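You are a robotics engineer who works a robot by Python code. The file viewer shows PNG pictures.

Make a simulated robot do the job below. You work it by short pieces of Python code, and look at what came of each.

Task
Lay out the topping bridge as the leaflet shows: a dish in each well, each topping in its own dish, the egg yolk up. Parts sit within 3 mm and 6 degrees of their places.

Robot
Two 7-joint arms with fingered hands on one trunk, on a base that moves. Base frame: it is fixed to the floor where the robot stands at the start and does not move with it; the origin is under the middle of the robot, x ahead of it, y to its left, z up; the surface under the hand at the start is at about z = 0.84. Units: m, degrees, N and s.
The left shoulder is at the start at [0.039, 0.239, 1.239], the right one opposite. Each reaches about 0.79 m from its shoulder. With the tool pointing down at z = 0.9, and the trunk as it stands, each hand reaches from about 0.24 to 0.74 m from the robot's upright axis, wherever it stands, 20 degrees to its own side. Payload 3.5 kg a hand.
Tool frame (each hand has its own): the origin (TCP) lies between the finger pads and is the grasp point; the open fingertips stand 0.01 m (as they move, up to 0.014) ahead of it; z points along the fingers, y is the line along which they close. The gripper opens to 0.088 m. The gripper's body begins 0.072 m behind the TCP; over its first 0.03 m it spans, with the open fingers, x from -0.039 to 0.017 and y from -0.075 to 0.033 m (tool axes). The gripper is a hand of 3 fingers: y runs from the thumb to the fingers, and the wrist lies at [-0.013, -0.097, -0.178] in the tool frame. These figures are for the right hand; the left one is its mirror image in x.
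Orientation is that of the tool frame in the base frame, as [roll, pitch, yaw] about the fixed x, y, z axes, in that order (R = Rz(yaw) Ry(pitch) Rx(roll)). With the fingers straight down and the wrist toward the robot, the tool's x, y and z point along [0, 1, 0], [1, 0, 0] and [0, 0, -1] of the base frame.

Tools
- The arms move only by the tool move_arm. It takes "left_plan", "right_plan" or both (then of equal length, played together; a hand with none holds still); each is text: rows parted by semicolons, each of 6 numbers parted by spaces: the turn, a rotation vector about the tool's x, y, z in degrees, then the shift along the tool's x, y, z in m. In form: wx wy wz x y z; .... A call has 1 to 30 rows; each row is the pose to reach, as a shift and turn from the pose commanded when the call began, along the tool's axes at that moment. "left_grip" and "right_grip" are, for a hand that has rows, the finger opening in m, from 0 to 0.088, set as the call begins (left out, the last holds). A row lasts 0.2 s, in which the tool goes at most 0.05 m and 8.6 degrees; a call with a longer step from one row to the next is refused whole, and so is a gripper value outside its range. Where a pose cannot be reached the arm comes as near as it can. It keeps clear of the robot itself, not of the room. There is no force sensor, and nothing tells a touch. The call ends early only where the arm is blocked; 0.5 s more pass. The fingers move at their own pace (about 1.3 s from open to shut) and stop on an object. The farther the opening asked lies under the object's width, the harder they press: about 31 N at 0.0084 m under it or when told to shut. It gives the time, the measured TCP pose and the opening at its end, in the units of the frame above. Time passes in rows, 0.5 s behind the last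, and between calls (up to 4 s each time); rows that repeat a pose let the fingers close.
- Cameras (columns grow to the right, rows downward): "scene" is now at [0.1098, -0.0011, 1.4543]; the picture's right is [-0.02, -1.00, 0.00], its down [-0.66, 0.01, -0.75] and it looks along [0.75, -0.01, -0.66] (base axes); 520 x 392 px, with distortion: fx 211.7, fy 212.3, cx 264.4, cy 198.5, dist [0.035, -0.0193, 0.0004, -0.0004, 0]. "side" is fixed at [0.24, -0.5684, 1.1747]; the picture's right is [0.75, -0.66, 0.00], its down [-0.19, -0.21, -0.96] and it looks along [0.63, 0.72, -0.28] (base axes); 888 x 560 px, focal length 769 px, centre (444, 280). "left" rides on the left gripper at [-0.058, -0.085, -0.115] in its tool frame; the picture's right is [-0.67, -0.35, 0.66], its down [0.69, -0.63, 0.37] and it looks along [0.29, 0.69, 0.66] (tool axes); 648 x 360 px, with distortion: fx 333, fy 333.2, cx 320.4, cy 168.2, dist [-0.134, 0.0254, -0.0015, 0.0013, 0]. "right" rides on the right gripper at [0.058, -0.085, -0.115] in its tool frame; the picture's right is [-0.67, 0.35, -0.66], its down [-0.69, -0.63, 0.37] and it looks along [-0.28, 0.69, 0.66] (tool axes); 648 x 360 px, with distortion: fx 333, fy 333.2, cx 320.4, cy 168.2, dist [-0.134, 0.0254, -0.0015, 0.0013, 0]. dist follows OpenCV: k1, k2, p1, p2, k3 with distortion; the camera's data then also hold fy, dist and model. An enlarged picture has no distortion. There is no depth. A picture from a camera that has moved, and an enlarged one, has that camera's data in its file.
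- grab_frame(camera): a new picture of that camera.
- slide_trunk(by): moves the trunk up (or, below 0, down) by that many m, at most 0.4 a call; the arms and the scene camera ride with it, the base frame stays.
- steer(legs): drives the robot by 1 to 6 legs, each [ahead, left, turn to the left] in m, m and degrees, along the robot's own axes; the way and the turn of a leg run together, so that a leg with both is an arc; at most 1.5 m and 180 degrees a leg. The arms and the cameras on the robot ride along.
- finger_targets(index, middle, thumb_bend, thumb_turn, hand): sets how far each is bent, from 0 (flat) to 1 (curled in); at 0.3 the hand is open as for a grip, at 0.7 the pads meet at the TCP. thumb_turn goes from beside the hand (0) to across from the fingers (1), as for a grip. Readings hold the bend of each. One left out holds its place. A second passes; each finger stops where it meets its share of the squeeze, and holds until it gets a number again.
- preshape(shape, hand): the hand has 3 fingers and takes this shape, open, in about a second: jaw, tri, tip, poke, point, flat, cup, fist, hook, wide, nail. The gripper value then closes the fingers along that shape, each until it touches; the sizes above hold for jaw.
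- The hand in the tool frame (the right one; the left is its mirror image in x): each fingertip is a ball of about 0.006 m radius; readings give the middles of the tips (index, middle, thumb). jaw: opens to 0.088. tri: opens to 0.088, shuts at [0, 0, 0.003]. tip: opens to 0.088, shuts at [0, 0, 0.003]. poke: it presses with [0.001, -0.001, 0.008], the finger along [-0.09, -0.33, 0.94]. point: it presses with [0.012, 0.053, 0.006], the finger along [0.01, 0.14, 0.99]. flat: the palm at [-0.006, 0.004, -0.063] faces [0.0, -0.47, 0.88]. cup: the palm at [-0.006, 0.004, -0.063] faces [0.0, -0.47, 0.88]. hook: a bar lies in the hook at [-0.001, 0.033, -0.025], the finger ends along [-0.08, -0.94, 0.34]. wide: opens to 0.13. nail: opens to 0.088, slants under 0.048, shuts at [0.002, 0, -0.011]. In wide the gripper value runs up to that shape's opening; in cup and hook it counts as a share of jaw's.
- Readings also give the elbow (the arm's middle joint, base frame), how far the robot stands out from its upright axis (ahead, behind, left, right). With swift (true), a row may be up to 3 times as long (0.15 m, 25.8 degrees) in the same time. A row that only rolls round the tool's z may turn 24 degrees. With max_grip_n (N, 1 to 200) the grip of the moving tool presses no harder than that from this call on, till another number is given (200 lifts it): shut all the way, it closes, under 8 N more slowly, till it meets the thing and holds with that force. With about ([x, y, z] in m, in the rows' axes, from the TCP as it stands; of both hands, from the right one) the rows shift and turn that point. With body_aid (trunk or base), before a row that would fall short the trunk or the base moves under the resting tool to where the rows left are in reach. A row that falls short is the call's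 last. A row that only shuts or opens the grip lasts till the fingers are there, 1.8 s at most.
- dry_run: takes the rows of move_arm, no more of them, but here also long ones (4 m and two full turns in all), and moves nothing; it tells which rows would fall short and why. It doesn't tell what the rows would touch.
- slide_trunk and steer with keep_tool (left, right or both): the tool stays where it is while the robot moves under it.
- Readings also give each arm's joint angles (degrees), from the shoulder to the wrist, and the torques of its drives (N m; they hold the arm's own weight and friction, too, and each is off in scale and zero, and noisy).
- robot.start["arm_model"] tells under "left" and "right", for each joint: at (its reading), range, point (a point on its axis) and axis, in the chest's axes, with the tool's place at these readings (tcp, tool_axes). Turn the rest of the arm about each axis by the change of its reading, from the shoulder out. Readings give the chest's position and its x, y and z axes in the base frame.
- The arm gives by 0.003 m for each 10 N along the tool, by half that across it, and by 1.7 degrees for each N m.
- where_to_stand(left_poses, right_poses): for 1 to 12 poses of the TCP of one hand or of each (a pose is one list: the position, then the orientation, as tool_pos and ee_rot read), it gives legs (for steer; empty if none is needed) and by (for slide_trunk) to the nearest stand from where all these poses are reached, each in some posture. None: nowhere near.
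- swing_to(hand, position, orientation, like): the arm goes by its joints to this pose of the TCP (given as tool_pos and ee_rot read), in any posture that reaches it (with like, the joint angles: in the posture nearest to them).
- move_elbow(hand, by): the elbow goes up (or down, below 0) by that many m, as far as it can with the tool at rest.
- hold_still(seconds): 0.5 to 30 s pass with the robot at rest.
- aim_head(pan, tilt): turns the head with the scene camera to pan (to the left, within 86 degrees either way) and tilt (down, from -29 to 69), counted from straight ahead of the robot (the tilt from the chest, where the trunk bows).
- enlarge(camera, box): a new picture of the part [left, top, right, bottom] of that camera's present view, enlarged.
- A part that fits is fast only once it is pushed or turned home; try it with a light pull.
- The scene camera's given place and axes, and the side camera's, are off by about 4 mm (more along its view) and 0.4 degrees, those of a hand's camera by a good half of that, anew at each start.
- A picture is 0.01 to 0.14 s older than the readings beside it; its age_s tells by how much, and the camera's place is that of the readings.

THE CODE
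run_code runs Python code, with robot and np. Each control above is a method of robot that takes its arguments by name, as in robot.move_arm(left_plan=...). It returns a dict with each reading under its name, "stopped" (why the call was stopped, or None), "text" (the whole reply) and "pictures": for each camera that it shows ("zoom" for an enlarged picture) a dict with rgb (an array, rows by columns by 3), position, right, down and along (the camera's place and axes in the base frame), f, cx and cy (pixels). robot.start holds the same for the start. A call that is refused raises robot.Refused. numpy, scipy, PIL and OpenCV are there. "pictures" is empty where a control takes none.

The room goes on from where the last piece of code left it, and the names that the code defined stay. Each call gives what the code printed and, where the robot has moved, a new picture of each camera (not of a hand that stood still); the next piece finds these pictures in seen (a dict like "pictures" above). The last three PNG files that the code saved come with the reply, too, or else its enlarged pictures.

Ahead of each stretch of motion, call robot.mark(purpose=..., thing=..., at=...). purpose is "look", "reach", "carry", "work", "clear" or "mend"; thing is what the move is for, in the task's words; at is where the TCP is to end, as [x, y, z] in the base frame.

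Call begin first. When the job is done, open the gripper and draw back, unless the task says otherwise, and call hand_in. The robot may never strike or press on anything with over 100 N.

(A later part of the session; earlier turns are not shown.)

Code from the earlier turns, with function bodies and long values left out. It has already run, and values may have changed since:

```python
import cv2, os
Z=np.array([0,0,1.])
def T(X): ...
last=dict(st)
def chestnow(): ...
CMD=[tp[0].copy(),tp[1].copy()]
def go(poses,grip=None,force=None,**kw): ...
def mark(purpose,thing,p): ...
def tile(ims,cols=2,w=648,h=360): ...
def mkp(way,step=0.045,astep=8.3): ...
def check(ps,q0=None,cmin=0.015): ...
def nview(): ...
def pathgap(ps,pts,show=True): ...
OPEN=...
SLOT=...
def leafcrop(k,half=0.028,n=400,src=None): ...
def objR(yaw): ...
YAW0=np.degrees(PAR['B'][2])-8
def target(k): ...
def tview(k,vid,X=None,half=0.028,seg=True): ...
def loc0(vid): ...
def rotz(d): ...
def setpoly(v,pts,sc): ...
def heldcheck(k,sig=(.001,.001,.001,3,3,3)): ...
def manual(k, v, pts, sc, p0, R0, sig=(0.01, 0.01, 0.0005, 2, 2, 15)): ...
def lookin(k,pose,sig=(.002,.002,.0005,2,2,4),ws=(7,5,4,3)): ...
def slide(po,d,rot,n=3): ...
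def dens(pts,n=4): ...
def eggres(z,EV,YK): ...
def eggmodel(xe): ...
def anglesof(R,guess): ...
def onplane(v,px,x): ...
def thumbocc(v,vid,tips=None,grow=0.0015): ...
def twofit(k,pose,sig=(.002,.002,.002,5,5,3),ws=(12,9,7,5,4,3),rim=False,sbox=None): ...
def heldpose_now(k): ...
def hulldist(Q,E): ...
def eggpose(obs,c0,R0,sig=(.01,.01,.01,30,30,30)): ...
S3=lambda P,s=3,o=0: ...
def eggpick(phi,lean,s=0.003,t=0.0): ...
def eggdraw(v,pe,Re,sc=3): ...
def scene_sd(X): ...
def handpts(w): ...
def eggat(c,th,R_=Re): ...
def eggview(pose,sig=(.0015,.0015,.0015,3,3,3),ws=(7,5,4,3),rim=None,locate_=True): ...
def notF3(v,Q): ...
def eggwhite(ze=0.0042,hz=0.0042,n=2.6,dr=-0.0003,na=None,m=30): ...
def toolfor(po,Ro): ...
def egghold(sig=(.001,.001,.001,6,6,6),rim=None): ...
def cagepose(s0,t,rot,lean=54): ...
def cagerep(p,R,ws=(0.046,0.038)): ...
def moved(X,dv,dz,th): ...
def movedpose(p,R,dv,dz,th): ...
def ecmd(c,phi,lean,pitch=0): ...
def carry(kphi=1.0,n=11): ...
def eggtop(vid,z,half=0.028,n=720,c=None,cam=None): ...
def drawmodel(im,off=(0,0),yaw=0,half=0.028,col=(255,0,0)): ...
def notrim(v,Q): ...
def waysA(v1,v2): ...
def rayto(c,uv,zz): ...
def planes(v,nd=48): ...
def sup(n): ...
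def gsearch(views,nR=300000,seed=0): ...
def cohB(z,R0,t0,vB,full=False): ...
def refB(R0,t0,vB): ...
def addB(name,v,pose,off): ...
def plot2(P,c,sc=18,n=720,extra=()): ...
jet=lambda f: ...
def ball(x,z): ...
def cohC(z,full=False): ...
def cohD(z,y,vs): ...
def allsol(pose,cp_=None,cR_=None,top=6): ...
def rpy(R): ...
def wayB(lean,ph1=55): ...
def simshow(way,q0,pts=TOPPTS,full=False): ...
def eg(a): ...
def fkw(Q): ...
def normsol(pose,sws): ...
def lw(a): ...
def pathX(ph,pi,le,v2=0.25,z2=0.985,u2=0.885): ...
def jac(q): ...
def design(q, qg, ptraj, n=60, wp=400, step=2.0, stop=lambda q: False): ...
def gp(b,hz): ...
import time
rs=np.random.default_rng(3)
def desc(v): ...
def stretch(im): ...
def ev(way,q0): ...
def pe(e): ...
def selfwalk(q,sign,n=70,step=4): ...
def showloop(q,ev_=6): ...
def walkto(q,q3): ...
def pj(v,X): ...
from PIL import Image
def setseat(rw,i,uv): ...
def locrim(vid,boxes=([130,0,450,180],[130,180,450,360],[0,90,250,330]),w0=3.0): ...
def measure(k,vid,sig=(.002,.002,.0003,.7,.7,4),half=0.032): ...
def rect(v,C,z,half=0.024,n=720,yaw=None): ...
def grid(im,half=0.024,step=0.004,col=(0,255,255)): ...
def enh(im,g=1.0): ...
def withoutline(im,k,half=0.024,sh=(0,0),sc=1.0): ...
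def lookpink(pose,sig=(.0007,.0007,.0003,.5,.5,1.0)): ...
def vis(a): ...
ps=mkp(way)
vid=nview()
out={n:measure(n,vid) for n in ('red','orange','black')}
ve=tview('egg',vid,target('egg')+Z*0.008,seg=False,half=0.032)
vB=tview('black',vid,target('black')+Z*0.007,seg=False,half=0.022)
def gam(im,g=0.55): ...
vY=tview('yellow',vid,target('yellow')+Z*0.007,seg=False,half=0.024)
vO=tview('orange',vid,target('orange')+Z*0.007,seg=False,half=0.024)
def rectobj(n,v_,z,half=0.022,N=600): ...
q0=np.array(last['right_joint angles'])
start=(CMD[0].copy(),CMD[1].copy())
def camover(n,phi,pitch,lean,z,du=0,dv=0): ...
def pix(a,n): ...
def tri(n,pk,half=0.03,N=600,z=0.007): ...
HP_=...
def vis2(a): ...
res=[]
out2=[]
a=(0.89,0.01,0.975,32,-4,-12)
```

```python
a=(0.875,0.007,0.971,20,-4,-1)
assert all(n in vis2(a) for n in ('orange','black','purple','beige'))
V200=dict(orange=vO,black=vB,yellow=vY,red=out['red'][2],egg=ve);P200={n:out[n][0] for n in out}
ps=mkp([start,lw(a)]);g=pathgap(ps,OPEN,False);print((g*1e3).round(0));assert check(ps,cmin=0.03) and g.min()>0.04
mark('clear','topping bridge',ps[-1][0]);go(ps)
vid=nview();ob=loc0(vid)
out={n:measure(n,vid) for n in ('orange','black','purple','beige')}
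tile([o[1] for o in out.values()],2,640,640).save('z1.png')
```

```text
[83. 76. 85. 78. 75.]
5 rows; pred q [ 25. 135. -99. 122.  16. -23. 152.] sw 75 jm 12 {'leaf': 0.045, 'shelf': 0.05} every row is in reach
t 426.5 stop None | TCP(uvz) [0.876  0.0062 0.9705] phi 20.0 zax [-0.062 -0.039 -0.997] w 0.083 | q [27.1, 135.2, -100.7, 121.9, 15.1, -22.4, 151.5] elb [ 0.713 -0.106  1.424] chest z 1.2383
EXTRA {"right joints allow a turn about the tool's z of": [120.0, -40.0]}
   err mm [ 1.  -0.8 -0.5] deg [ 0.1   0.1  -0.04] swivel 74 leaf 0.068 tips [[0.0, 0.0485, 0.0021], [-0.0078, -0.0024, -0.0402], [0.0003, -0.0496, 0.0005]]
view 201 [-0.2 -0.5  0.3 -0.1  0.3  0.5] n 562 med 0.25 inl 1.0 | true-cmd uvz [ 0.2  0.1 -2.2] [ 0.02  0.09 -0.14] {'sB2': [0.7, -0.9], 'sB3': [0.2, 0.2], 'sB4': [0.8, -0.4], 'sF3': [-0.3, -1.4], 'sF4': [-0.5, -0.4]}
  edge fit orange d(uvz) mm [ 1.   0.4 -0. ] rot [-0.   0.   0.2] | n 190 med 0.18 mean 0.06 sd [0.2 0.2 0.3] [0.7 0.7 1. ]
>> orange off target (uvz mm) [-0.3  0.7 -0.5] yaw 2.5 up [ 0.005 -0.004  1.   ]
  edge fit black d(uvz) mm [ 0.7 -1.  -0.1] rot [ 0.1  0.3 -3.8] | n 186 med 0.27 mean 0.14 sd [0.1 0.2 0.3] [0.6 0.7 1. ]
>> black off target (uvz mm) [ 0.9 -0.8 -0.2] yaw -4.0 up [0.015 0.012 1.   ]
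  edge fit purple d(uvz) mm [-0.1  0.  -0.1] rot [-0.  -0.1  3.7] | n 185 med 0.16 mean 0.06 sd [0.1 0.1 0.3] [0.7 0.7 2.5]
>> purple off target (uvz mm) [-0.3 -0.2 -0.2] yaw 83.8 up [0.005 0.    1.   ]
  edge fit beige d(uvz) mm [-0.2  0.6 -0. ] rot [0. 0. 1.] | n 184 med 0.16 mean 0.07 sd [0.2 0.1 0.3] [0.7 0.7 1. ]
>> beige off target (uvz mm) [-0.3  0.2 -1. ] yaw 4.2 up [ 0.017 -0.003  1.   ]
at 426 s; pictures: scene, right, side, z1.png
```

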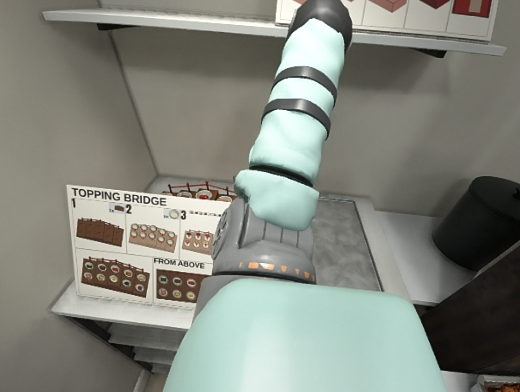

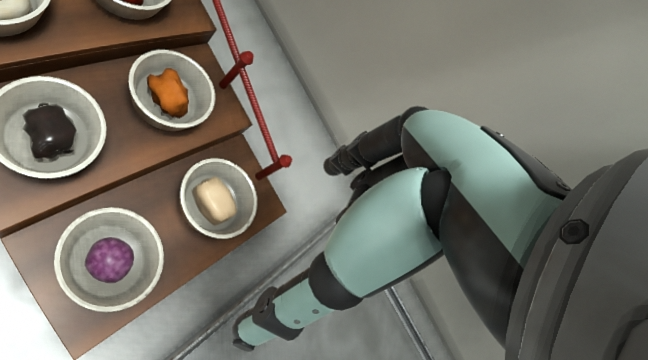

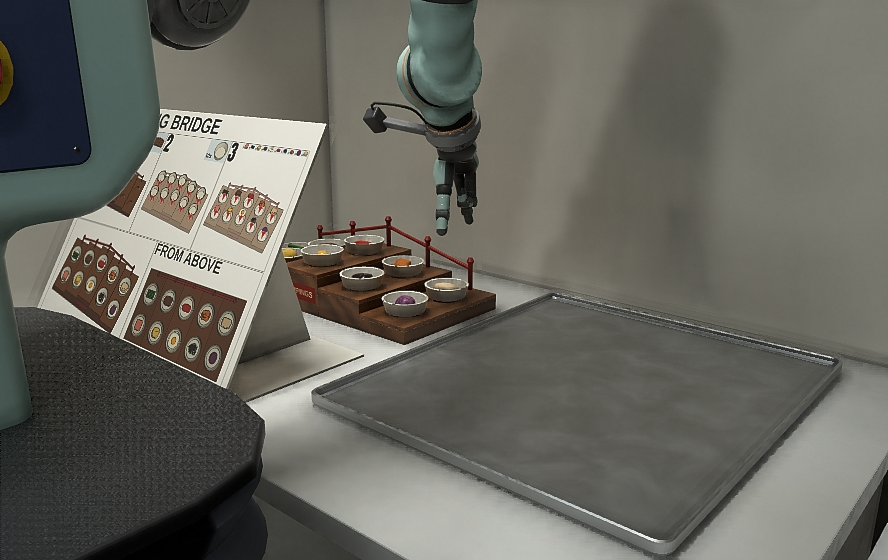

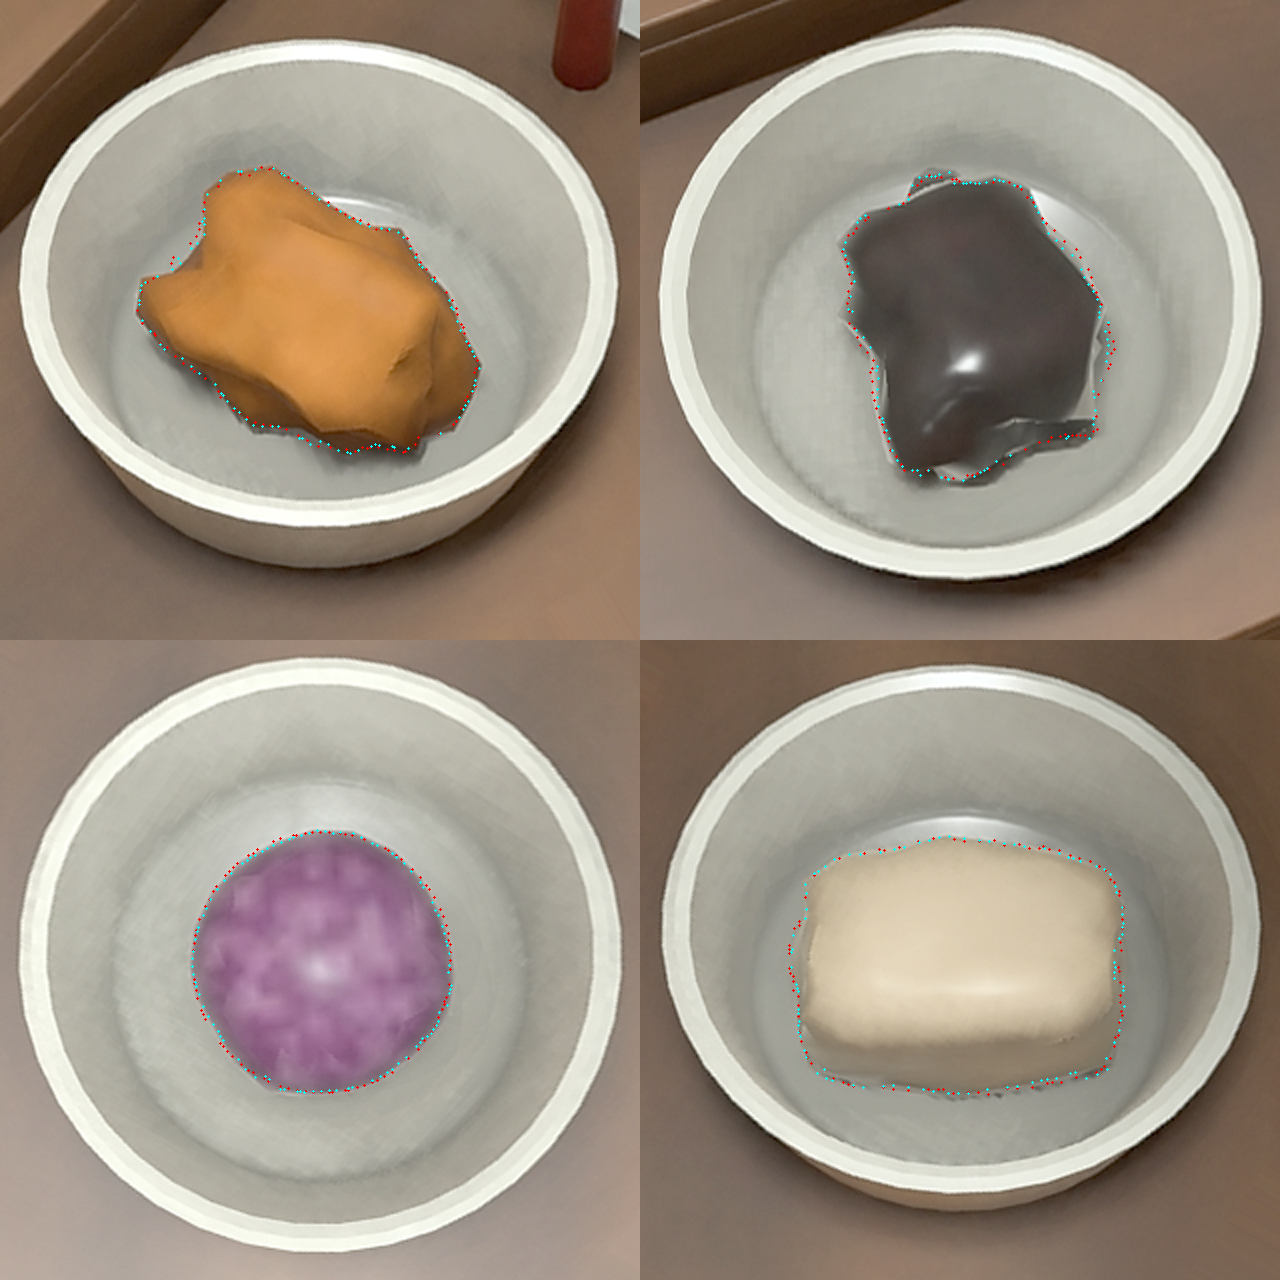

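```python
V201={n:tview(n,vid,target(n)+Z*0.007,seg=False,half=0.026) for n in out};P201={n:out[n][0] for n in out}
tile([grid(gam(rect(V201['beige'],target('beige'),0.007,half=0.022,n=700),1.3),half=0.022),grid(gam(leafcrop('beige',half=0.022,n=700),1.2),half=0.022),grid(gam(rect(V201['purple'],target('purple'),0.005,half=0.022,n=700),0.9),half=0.022),grid(gam(leafcrop('purple',half=0.022,n=700),0.9),half=0.022)],2,700,700).save('z1.png')
for n in V201: print(n,T(V201[n]['along']).round(2),T(V201[n]['position']-target(n)).round(3))
```

```text
orange [ 0.46  0.33 -0.83] [-0.113 -0.082  0.212]
black [ 0.16  0.36 -0.92] [-0.035 -0.081  0.212]
purple [ 0.16  0.01 -0.99] [-0.035 -0.003  0.23 ]
beige [ 0.46  0.01 -0.89] [-0.114 -0.004  0.23 ]
at 426 s; pictures: z1.png
```

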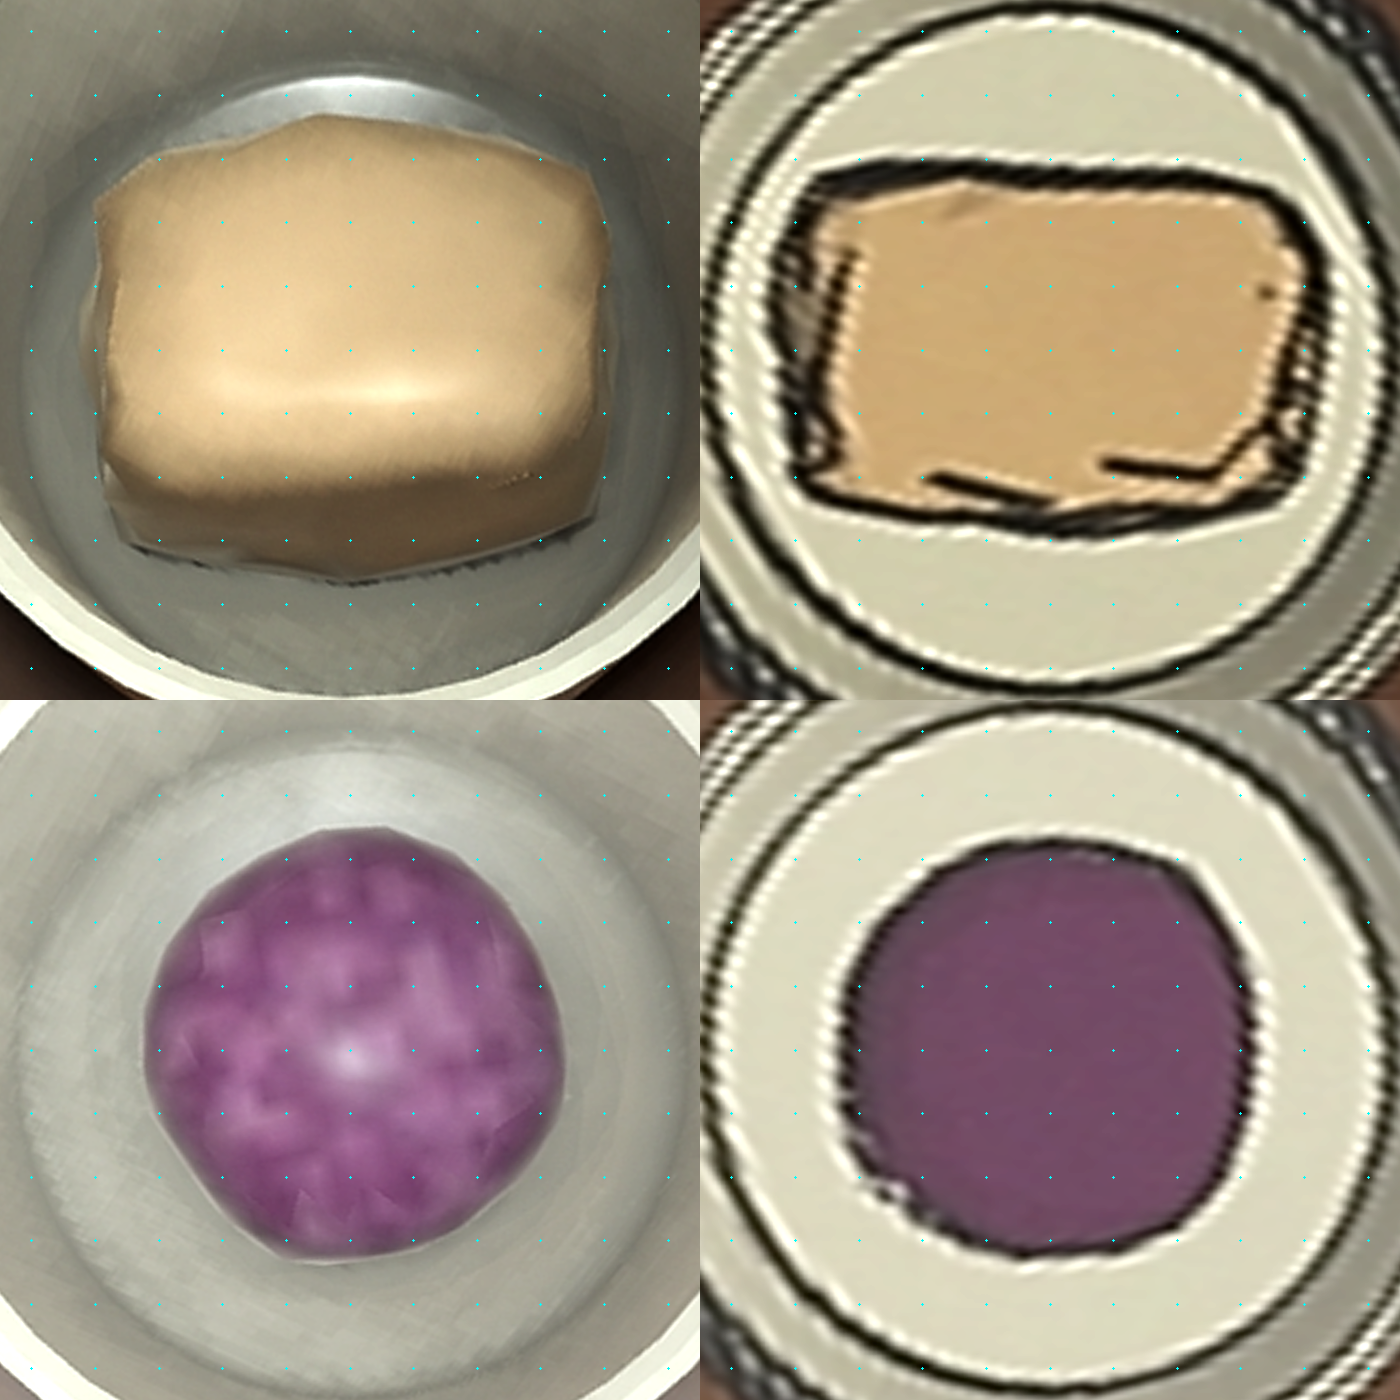

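```python
tile([gam(rect(V200['orange'],target('orange'),0.007,half=0.024,n=800),0.7),gam(rect(V201['orange'],target('orange'),0.007,half=0.024,n=800),0.7)],2,800,800).save('z1.png')
tile([gam(rect(V200['black'],target('black'),0.007,half=0.024,n=800),0.6),gam(rect(V201['black'],target('black'),0.007,half=0.024,n=800),0.6)],2,800,800).save('z2.png')
tile([gam(leafcrop('orange',half=0.024,n=800),0.9),gam(leafcrop('black',half=0.024,n=800),0.9)],2,800,800).save('z3.png')
```

```text
at 426 s; pictures: z1.png, z2.png, z3.png
```

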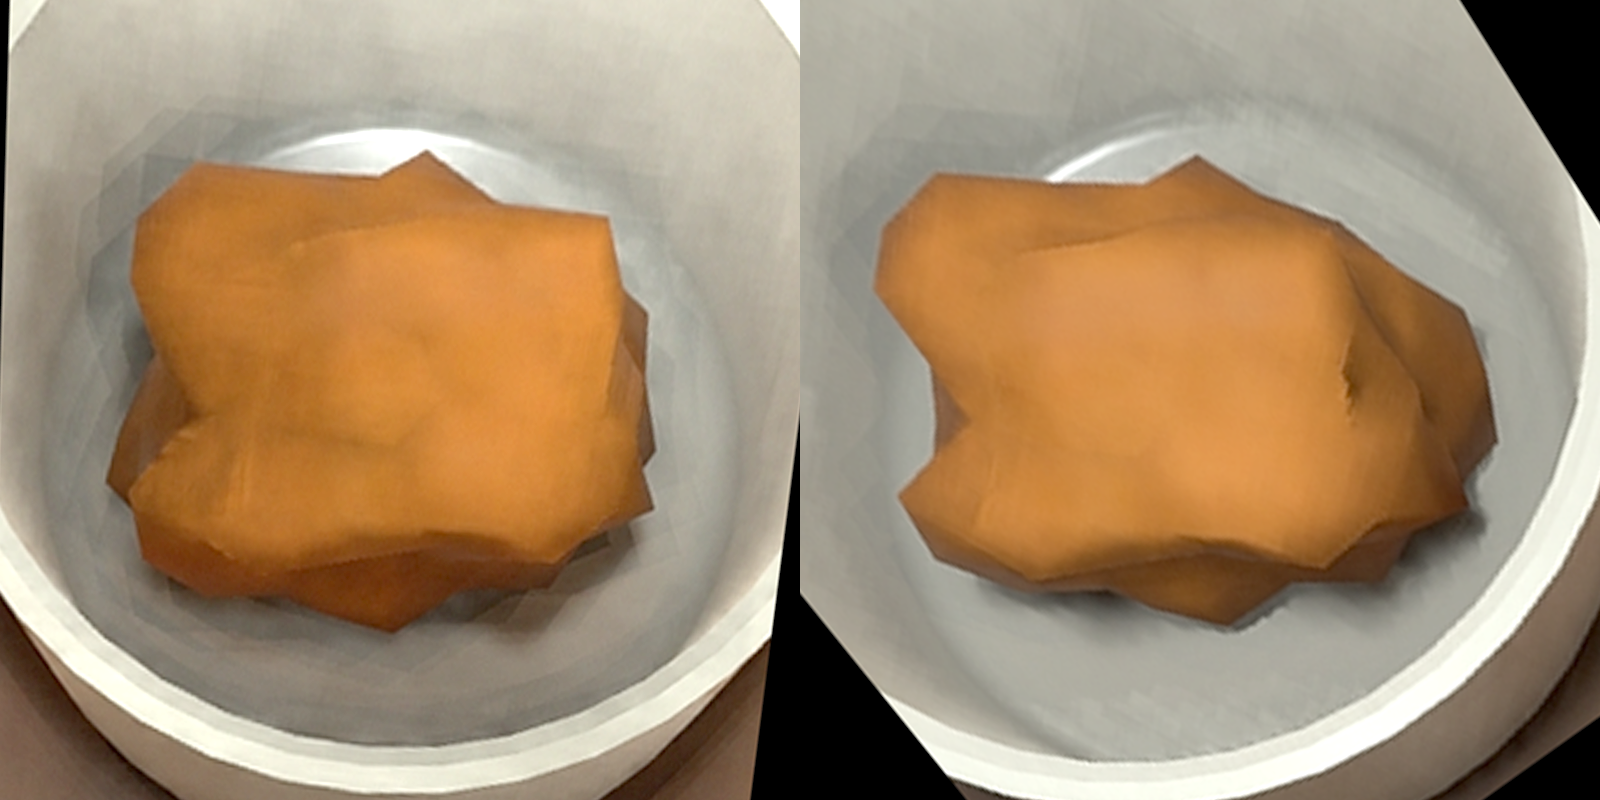

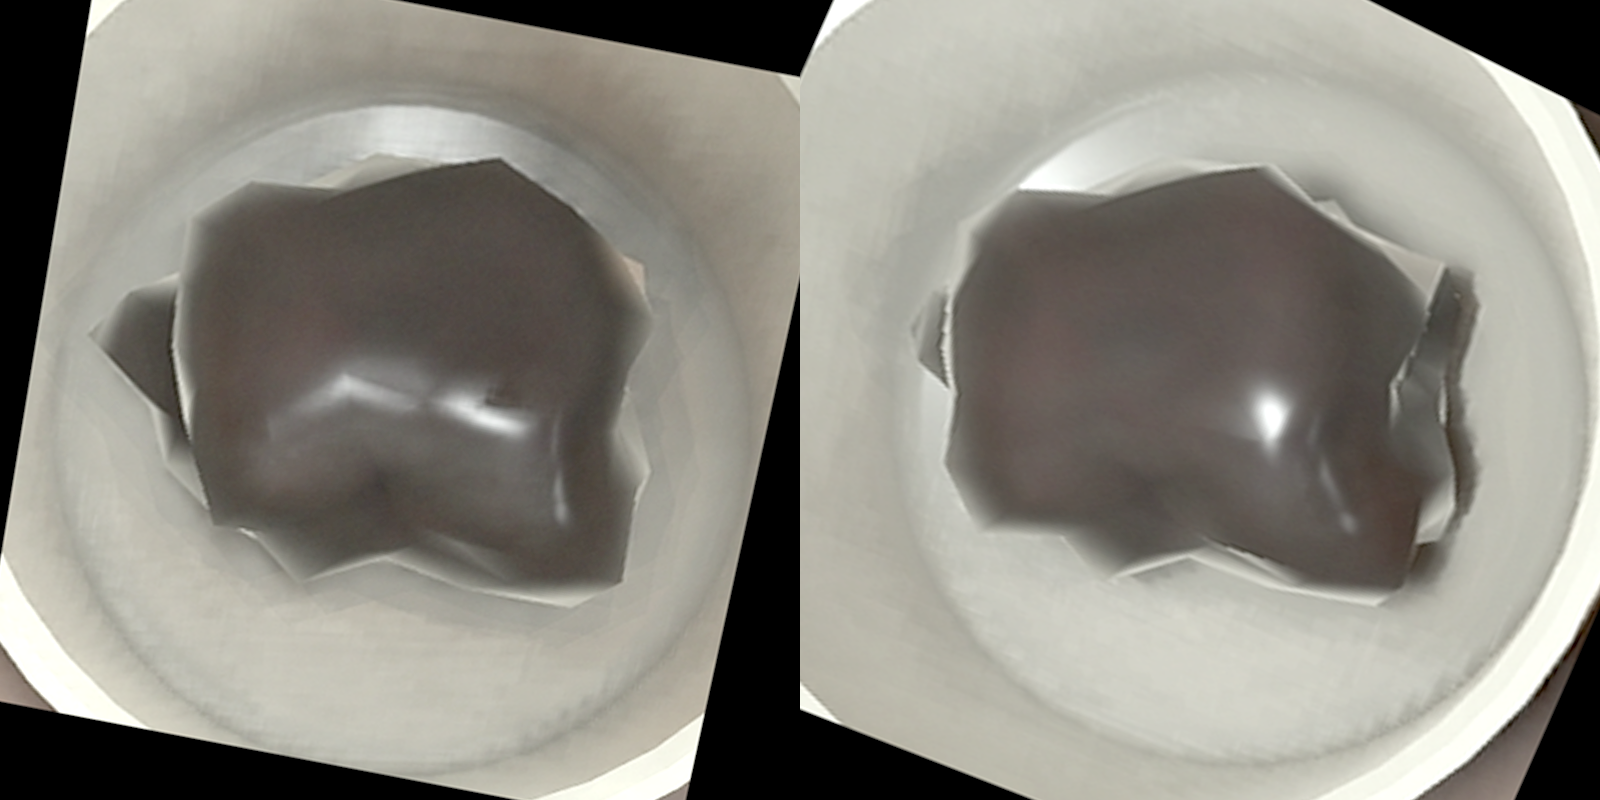

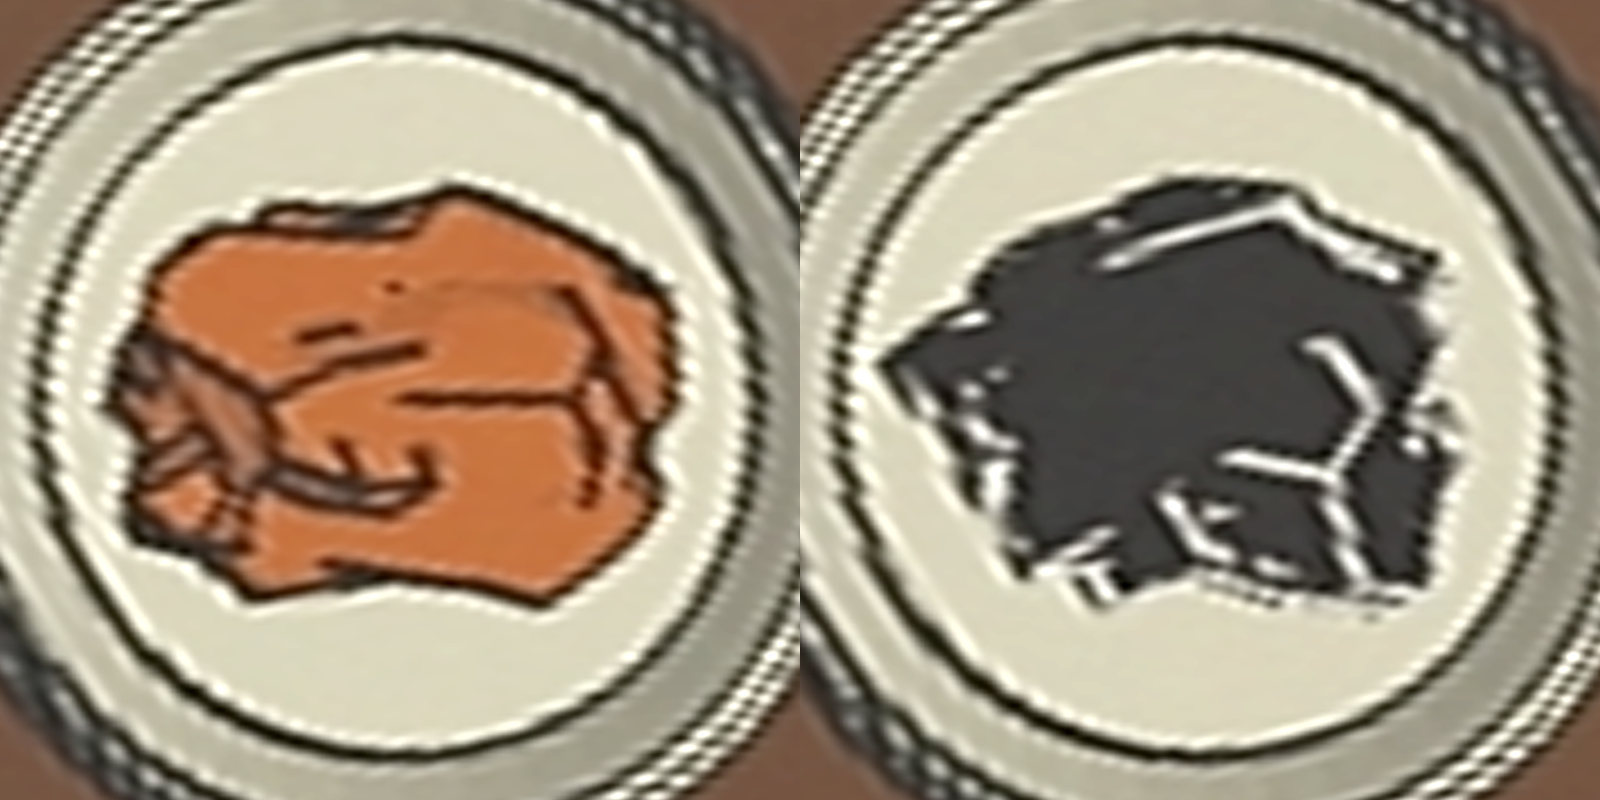

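```python
def stereo(n,pk,half=0.024,N=800,z=0.007):
    A_=objR(YAW0);C=target(n);o={}
    for name,(qa,qb,ql) in pk.items():
        A=np.zeros((3,3));b=np.zeros(3);L_=[]
        for v_,(x,y) in ((V200[n],qa),(V201[n],(qb[0]-800,qb[1]))):
            X=C+Z*z-(y-399.5)/N*2*half*A_[:,0]-(x-399.5)/N*2*half*A_[:,1];d=X-v_['position'];d/=np.linalg.norm(d);P_=np.eye(3)-np.outer(d,d);A+=P_;b+=P_@X;L_.append((P_,X))
        X=np.linalg.solve(A,b);o[name]=((X-C)@A_,None if ql is None else np.array([-(ql[1]-399.5),-(ql[0]-399.5)])/N*2*half,np.linalg.norm(L_[0][0]@(X-L_[0][1])))
    P_=np.array([v[0][:2] for v in o.values() if v[1] is not None]);Q_=np.array([v[1] for v in o.values() if v[1] is not None])
    p_,q_=P_-P_.mean(0),Q_-Q_.mean(0);th=np.arctan2((q_[:,0]*p_[:,1]-q_[:,1]*p_[:,0]).sum(),(p_*q_).sum());R2_=np.array([[np.cos(th),-np.sin(th)],[np.sin(th),np.cos(th)]]);t=P_.mean(0)-R2_@Q_.mean(0)
    r=P_-Q_@R2_.T-t;print(n,'yaw %.1f +- %.1f'%(np.degrees(th),np.degrees(r.std()/np.sqrt((q_**2).sum()))),'shift',(t*1e3).round(1))
    im=gam(leafcrop(n,half=half,n=N),0.9).copy()
    for name,v in o.items():
        Y=R2_.T@(v[0][:2]-t);print('  ',name,(v[0]*1e3).round(1),'miss %.2f'%(v[2]*1e3),None if v[1] is None else ((Y-v[1])*1e3).round(1))
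        cv2.circle(im,(int(399.5-Y[1]/2/half*N),int(399.5-Y[0]/2/half*N)),4,(0,255,255),-1)
    return im
io=stereo('orange',{'apex':((427,150),(1196,155),(450,188)),'bl1':((197,162),(937,173),(200,237)),'bl2':((136,217),(882,227),(155,270)),'bl3':((132,272),(874,288),None),
 'r1':((648,312),(1466,311),(668,292)),'r2':((656,450),(1498,441),(672,390)),'r3':((653,509),(1467,505),(660,497)),'fr':((550,586),(1382,581),None),'fmid':((392,632),(1232,626),None),
 'fr2':((548,562),(1325,566),(547,602)),'fl':((265,570),(1040,580),(255,600)),'l1':((129,495),(898,497),(133,520)),'l2':((142,558),(935,558),(137,540)),'top':((609,217),(1330,234),None)})
ib=stereo('black',{'apex':((500,159),(1267,167),(487,203)),'spike':((89,334),(909,327),(80,361)),'br':((644,265),(1446,266),(637,256)),'fr':((622,582),(1403,587),(627,592)),
 'fr2':((572,607),(1378,605),(572,612)),'fs':((302,581),(1108,581),(303,607)),'fl':((214,524),(984,530),(222,575)),'notch':((387,560),(1195,556),(400,578)),'r':((651,470),(1453,470),(652,460)),'bl1':((250,182),(1016,190),None),'bl2':((190,218),(960,226),(182,258)),'b':((377,153),(1168,157),(385,180))})
tile([io,ib],2,800,800).save('z1.png')
```

```text
orange yaw 3.0 +- 0.4 shift [-0.4  0.4]
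   apex [12.1 -1.4 11.1] miss 0.01 [-0.3  0.6]
   bl1 [ 8.8 12.1 14.7] miss 0.01 [ 0.1 -0.8]
   bl2 [ 6.1 15.6 14. ] miss 0.01 [-0.4  0.2]
   bl3 [ 2.4 15.8 14.6] miss 0.13 None
   r1 [  6.8 -15.2   4.6] miss 0.06 [-0.1  0.1]
   r2 [  0.7 -16.1   1.1] miss 0.02 [-0.4 -0.2]
   r3 [ -5.3 -15.4   5.1] miss 0.03 [0.1 0.1]
   fr [-8.7 -9.4  2.6] miss 0.03 None
   fmid [-10.9   0.2   1.5] miss 0.05 None
   fr2 [-11.5  -8.6  10. ] miss 0.01 [0.5 0.4]
   fl [-12.4   8.1  10.4] miss 0.13 [ 0.4 -0.4]
   l1 [-8.  16.1 10.9] miss 0.10 [0.4 0.1]
   l2 [-10.   15.4   7.9] miss 0.03 [-0.4 -0.2]
   top [  3.8 -11.5  17.2] miss 0.06 None
black yaw -3.0 +- 0.6 shift [ 1. -0.]
   apex [12.9 -5.7 11.4] miss 0.01 [0.4 0.2]
   spike [ 4.8 18.7  4.2] miss 0.07 [ 0.5 -0.2]
   br [  8.1 -14.7   6.8] miss 0.04 [-0.7 -0. ]
   fr [-11.5 -13.1   9.6] miss 0.01 [-0.3 -0. ]
   fr2 [-12.3 -10.4   6.2] miss 0.02 [ 0.1 -0.7]
   fs [-10.8   5.8   6.2] miss 0.04 [ 0.4 -0.6]
   fl [-8.4 11.1 10.9] miss 0.03 [0.6 0. ]
   notch [-9.3  0.7  5.8] miss 0.06 [0.4 0.2]
   r [ -4.2 -15.1   6.7] miss 0.01 [-0.7 -0.2]
   bl1 [11.5  9.  11.5] miss 0.01 None
   bl2 [ 9.6 12.5 11. ] miss 0.03 [-0.6 -0. ]
   b [14.3  1.4  8.3] miss 0.05 [0.  1.3]
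at 426 s; pictures: z1.png
```

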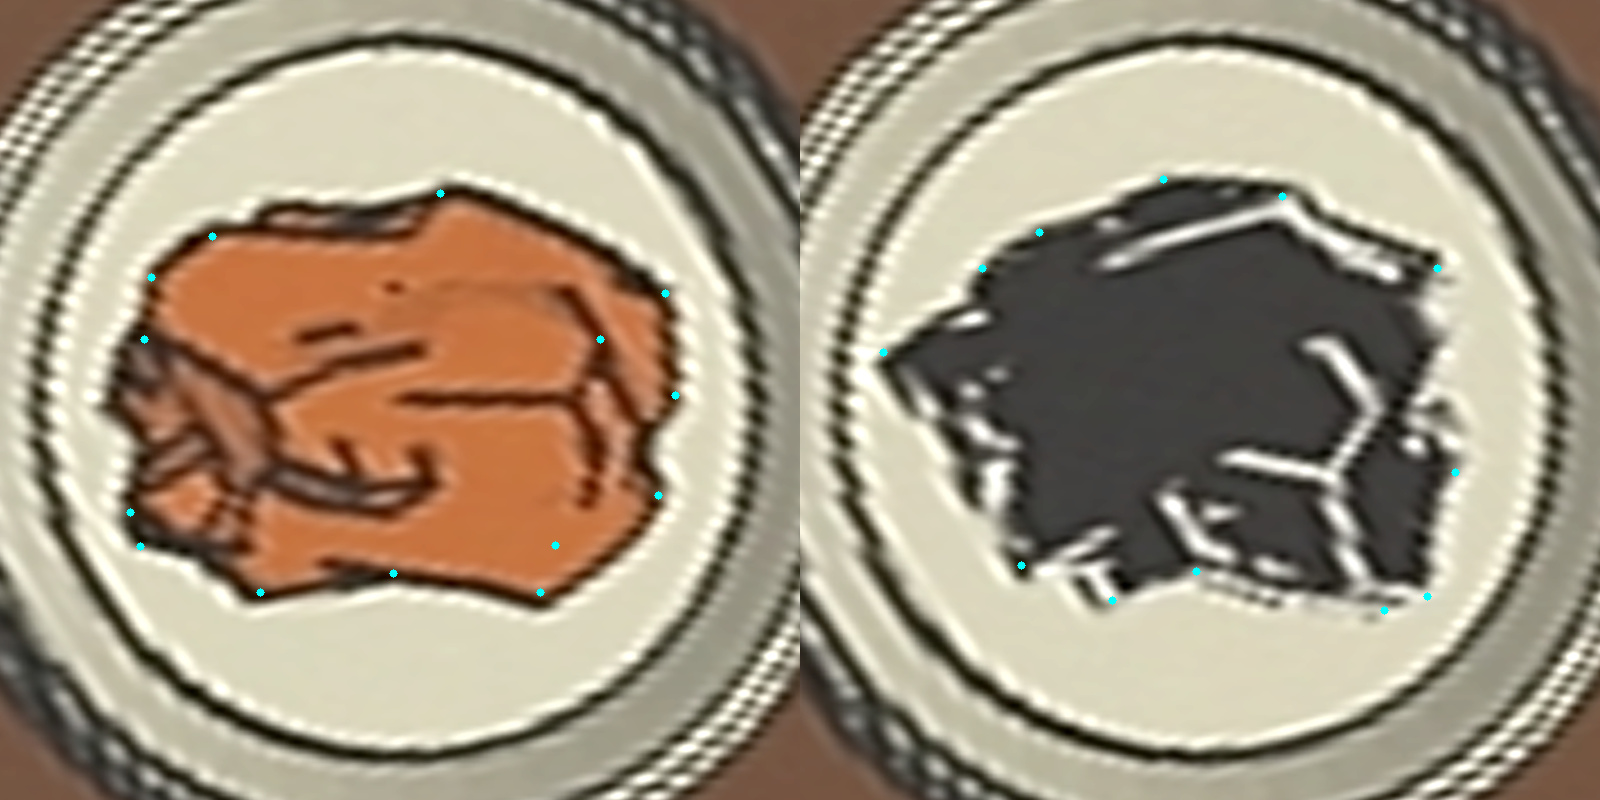

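```python
cp,cR=chestnow();q0=np.array(last['right_joint angles']);start=(CMD[0].copy(),CMD[1].copy())
for a in ((0.88,-0.08,0.97,20,-4,-10),(0.87,-0.09,0.965,20,-4,-18),(0.89,-0.10,0.965,20,-4,-20),(0.86,-0.08,0.96,25,-4,-18),(0.85,-0.08,0.96,20,-4,-20),(0.88,-0.10,0.96,30,-4,-22)):
    print(a,vis2(a),pe(ev([start,lw(a)],q0)))
```

```text
(0.88, -0.08, 0.97, 20, -4, -10) {'beige': 33} [  29.  137. -113.  123.    6.  -25.  153.] sw 81 leaf 67 shelf 52 jm 10 q6 23 step 5 err 0.1 n 4
(0.87, -0.09, 0.965, 20, -4, -18) {} [  19.  135. -105.  127.   16.  -35.  149.] sw 85 leaf 61 shelf 53 jm 11 q6 25 step 4 err 0.1 n 4
(0.89, -0.1, 0.965, 20, -4, -20) {} [  18.  134. -104.  123.   16.  -33.  147.] sw 87 leaf 68 shelf 52 jm 12 q6 24 step 3 err 0.1 n 4
(0.86, -0.08, 0.96, 25, -4, -18) {'beige': 40} [  21.  135. -106.  129.   12.  -38.  149.] sw 84 leaf 54 shelf 54 jm 12 q6 25 step 5 err 0.1 n 4
(0.85, -0.08, 0.96, 20, -4, -20) {} [  16.  134. -100.  131.   23.  -43.  148.] sw 84 leaf 44 shelf 54 jm 12 q6 26 step 6 err 0.1 n 4
(0.88, -0.1, 0.96, 30, -4, -22) {} [  23.  134. -111.  125.    4.  -37.  148.] sw 86 leaf 63 shelf 52 jm 12 q6 24 step 4 err 0.1 n 5
at 426 s; pictures: none, as the robot has not moved
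```

```python
a=(0.878,-0.095,0.968,20,-4,-14)
e=ev([start,lw(a)],q0);print(pe(e))
ps=mkp([start,lw(a)]);g=pathgap(ps,OPEN,False);assert check(ps,cmin=0.03) and g.min()>0.04 and e['jm']>8
mark('clear','topping bridge',ps[-1][0]);go(ps)
zs=robot.enlarge(camera='side',box=[255,195,515,359])['pictures']['zoom']['rgb']
sn=robot.grab_frame(camera='side')['pictures']['side']['rgb']
s0_=robot.start['pictures']['side']['rgb']
Image.fromarray(zs).save('z1.png');tile([s0_,sn],2,888,560).save('z2.png')
print(last['right_width'],last['left_width'],last['right_tool_pos'])
```

```text
[  26.  137. -112.  124.    8.  -29.  152.] sw 83 leaf 66 shelf 53 jm 10 q6 24 step 4 err 0.1 n 4
4 rows; pred q [  26.  137. -112.  124.    8.  -29.  152.] sw 83 jm 10 {'shelf': 0.053} every row is in reach
t 427.7 stop None | TCP(uvz) [ 0.8786 -0.0951  0.9698] phi 19.9 zax [ 0.016 -0.252 -0.968] w 0.083 | q [25.2, 137.0, -112.0, 123.9, 6.0, -28.3, 153.1] elb [ 0.704 -0.11   1.428] chest z 1.238
EXTRA {"right joints allow a turn about the tool's z of": [70.0, -30.0]}
   err mm [ 0.6 -0.1  1.8] deg [ 0.2  -0.03  0.1 ] swivel 84 leaf 0.080 tips [[0.0, 0.0485, 0.0021], [-0.0078, -0.0024, -0.0402], [0.0003, -0.0496, 0.0005]]
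0.083 0.0878 [0.8833, 0.0281, 0.9698]
at 428 s; pictures: scene, right, side, z1.png, z2.png
```

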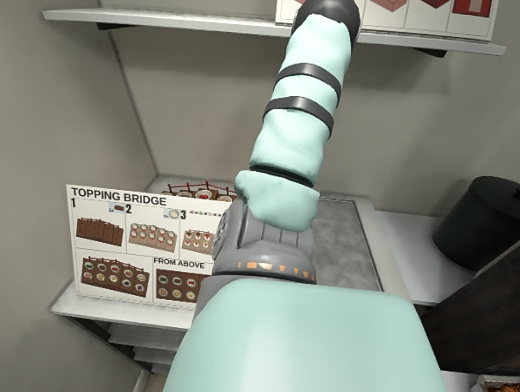

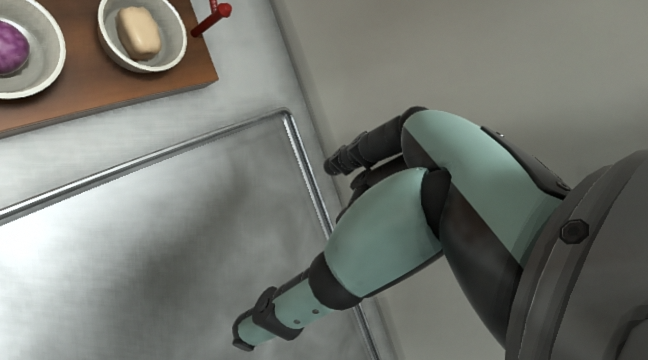

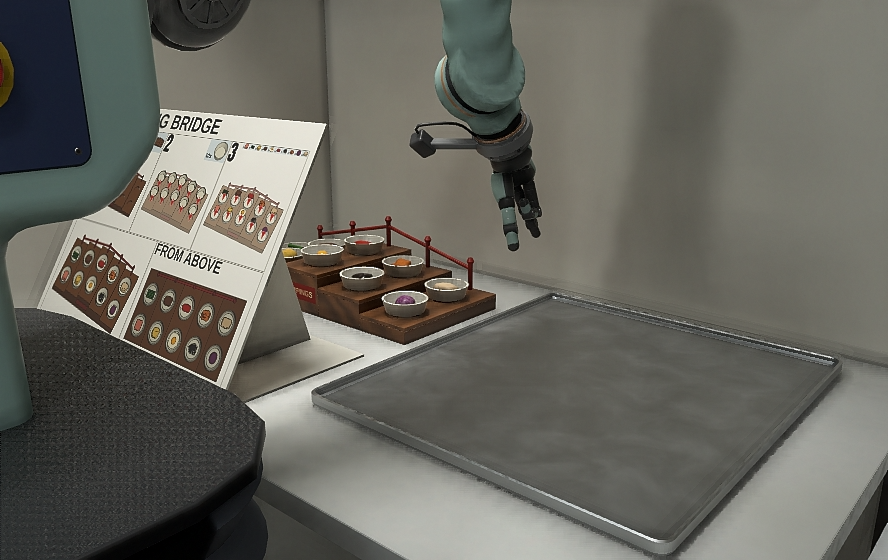

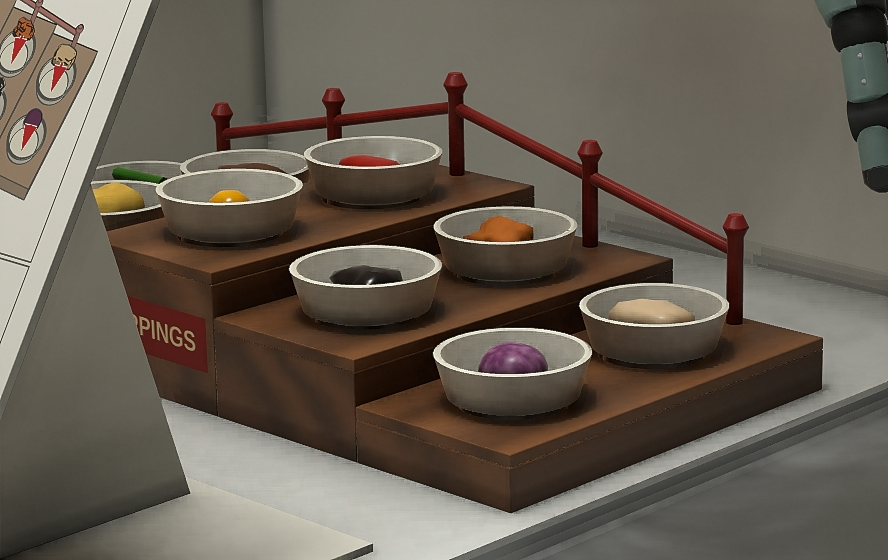

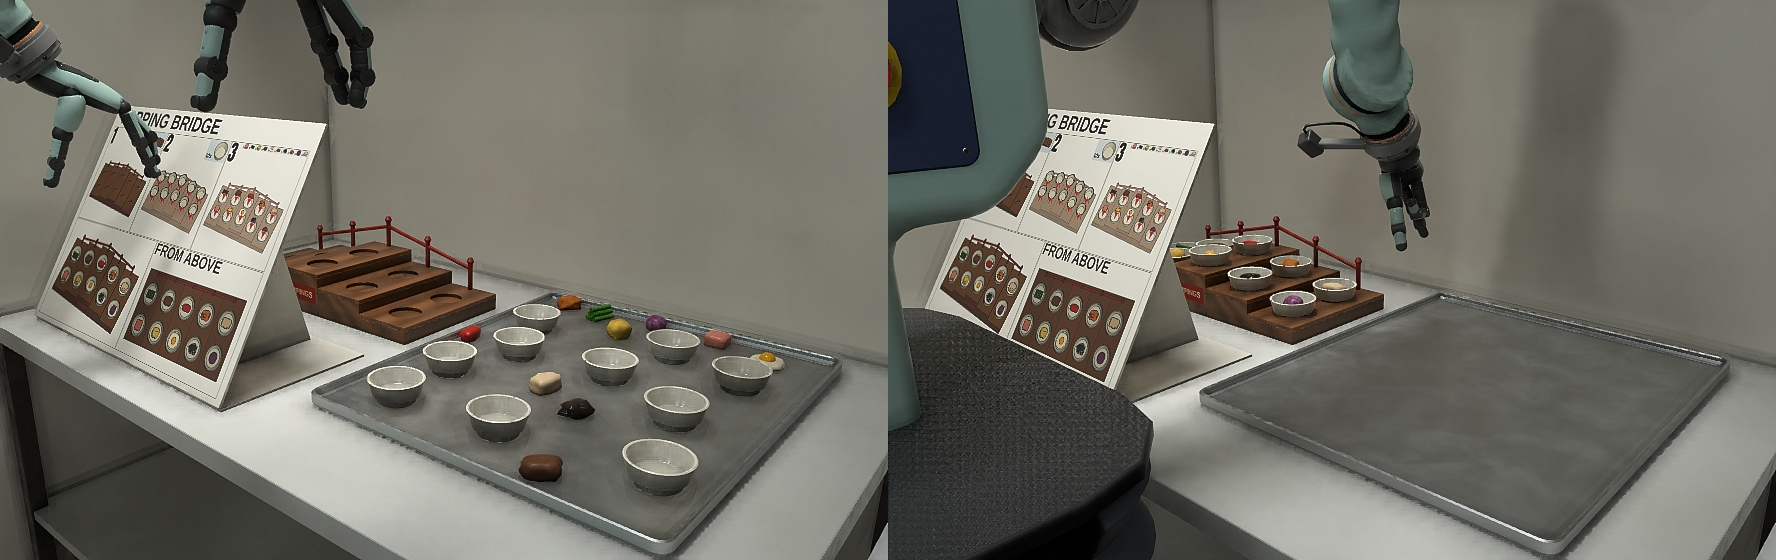

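Request:
hand_in()

```text
Handed in.
```

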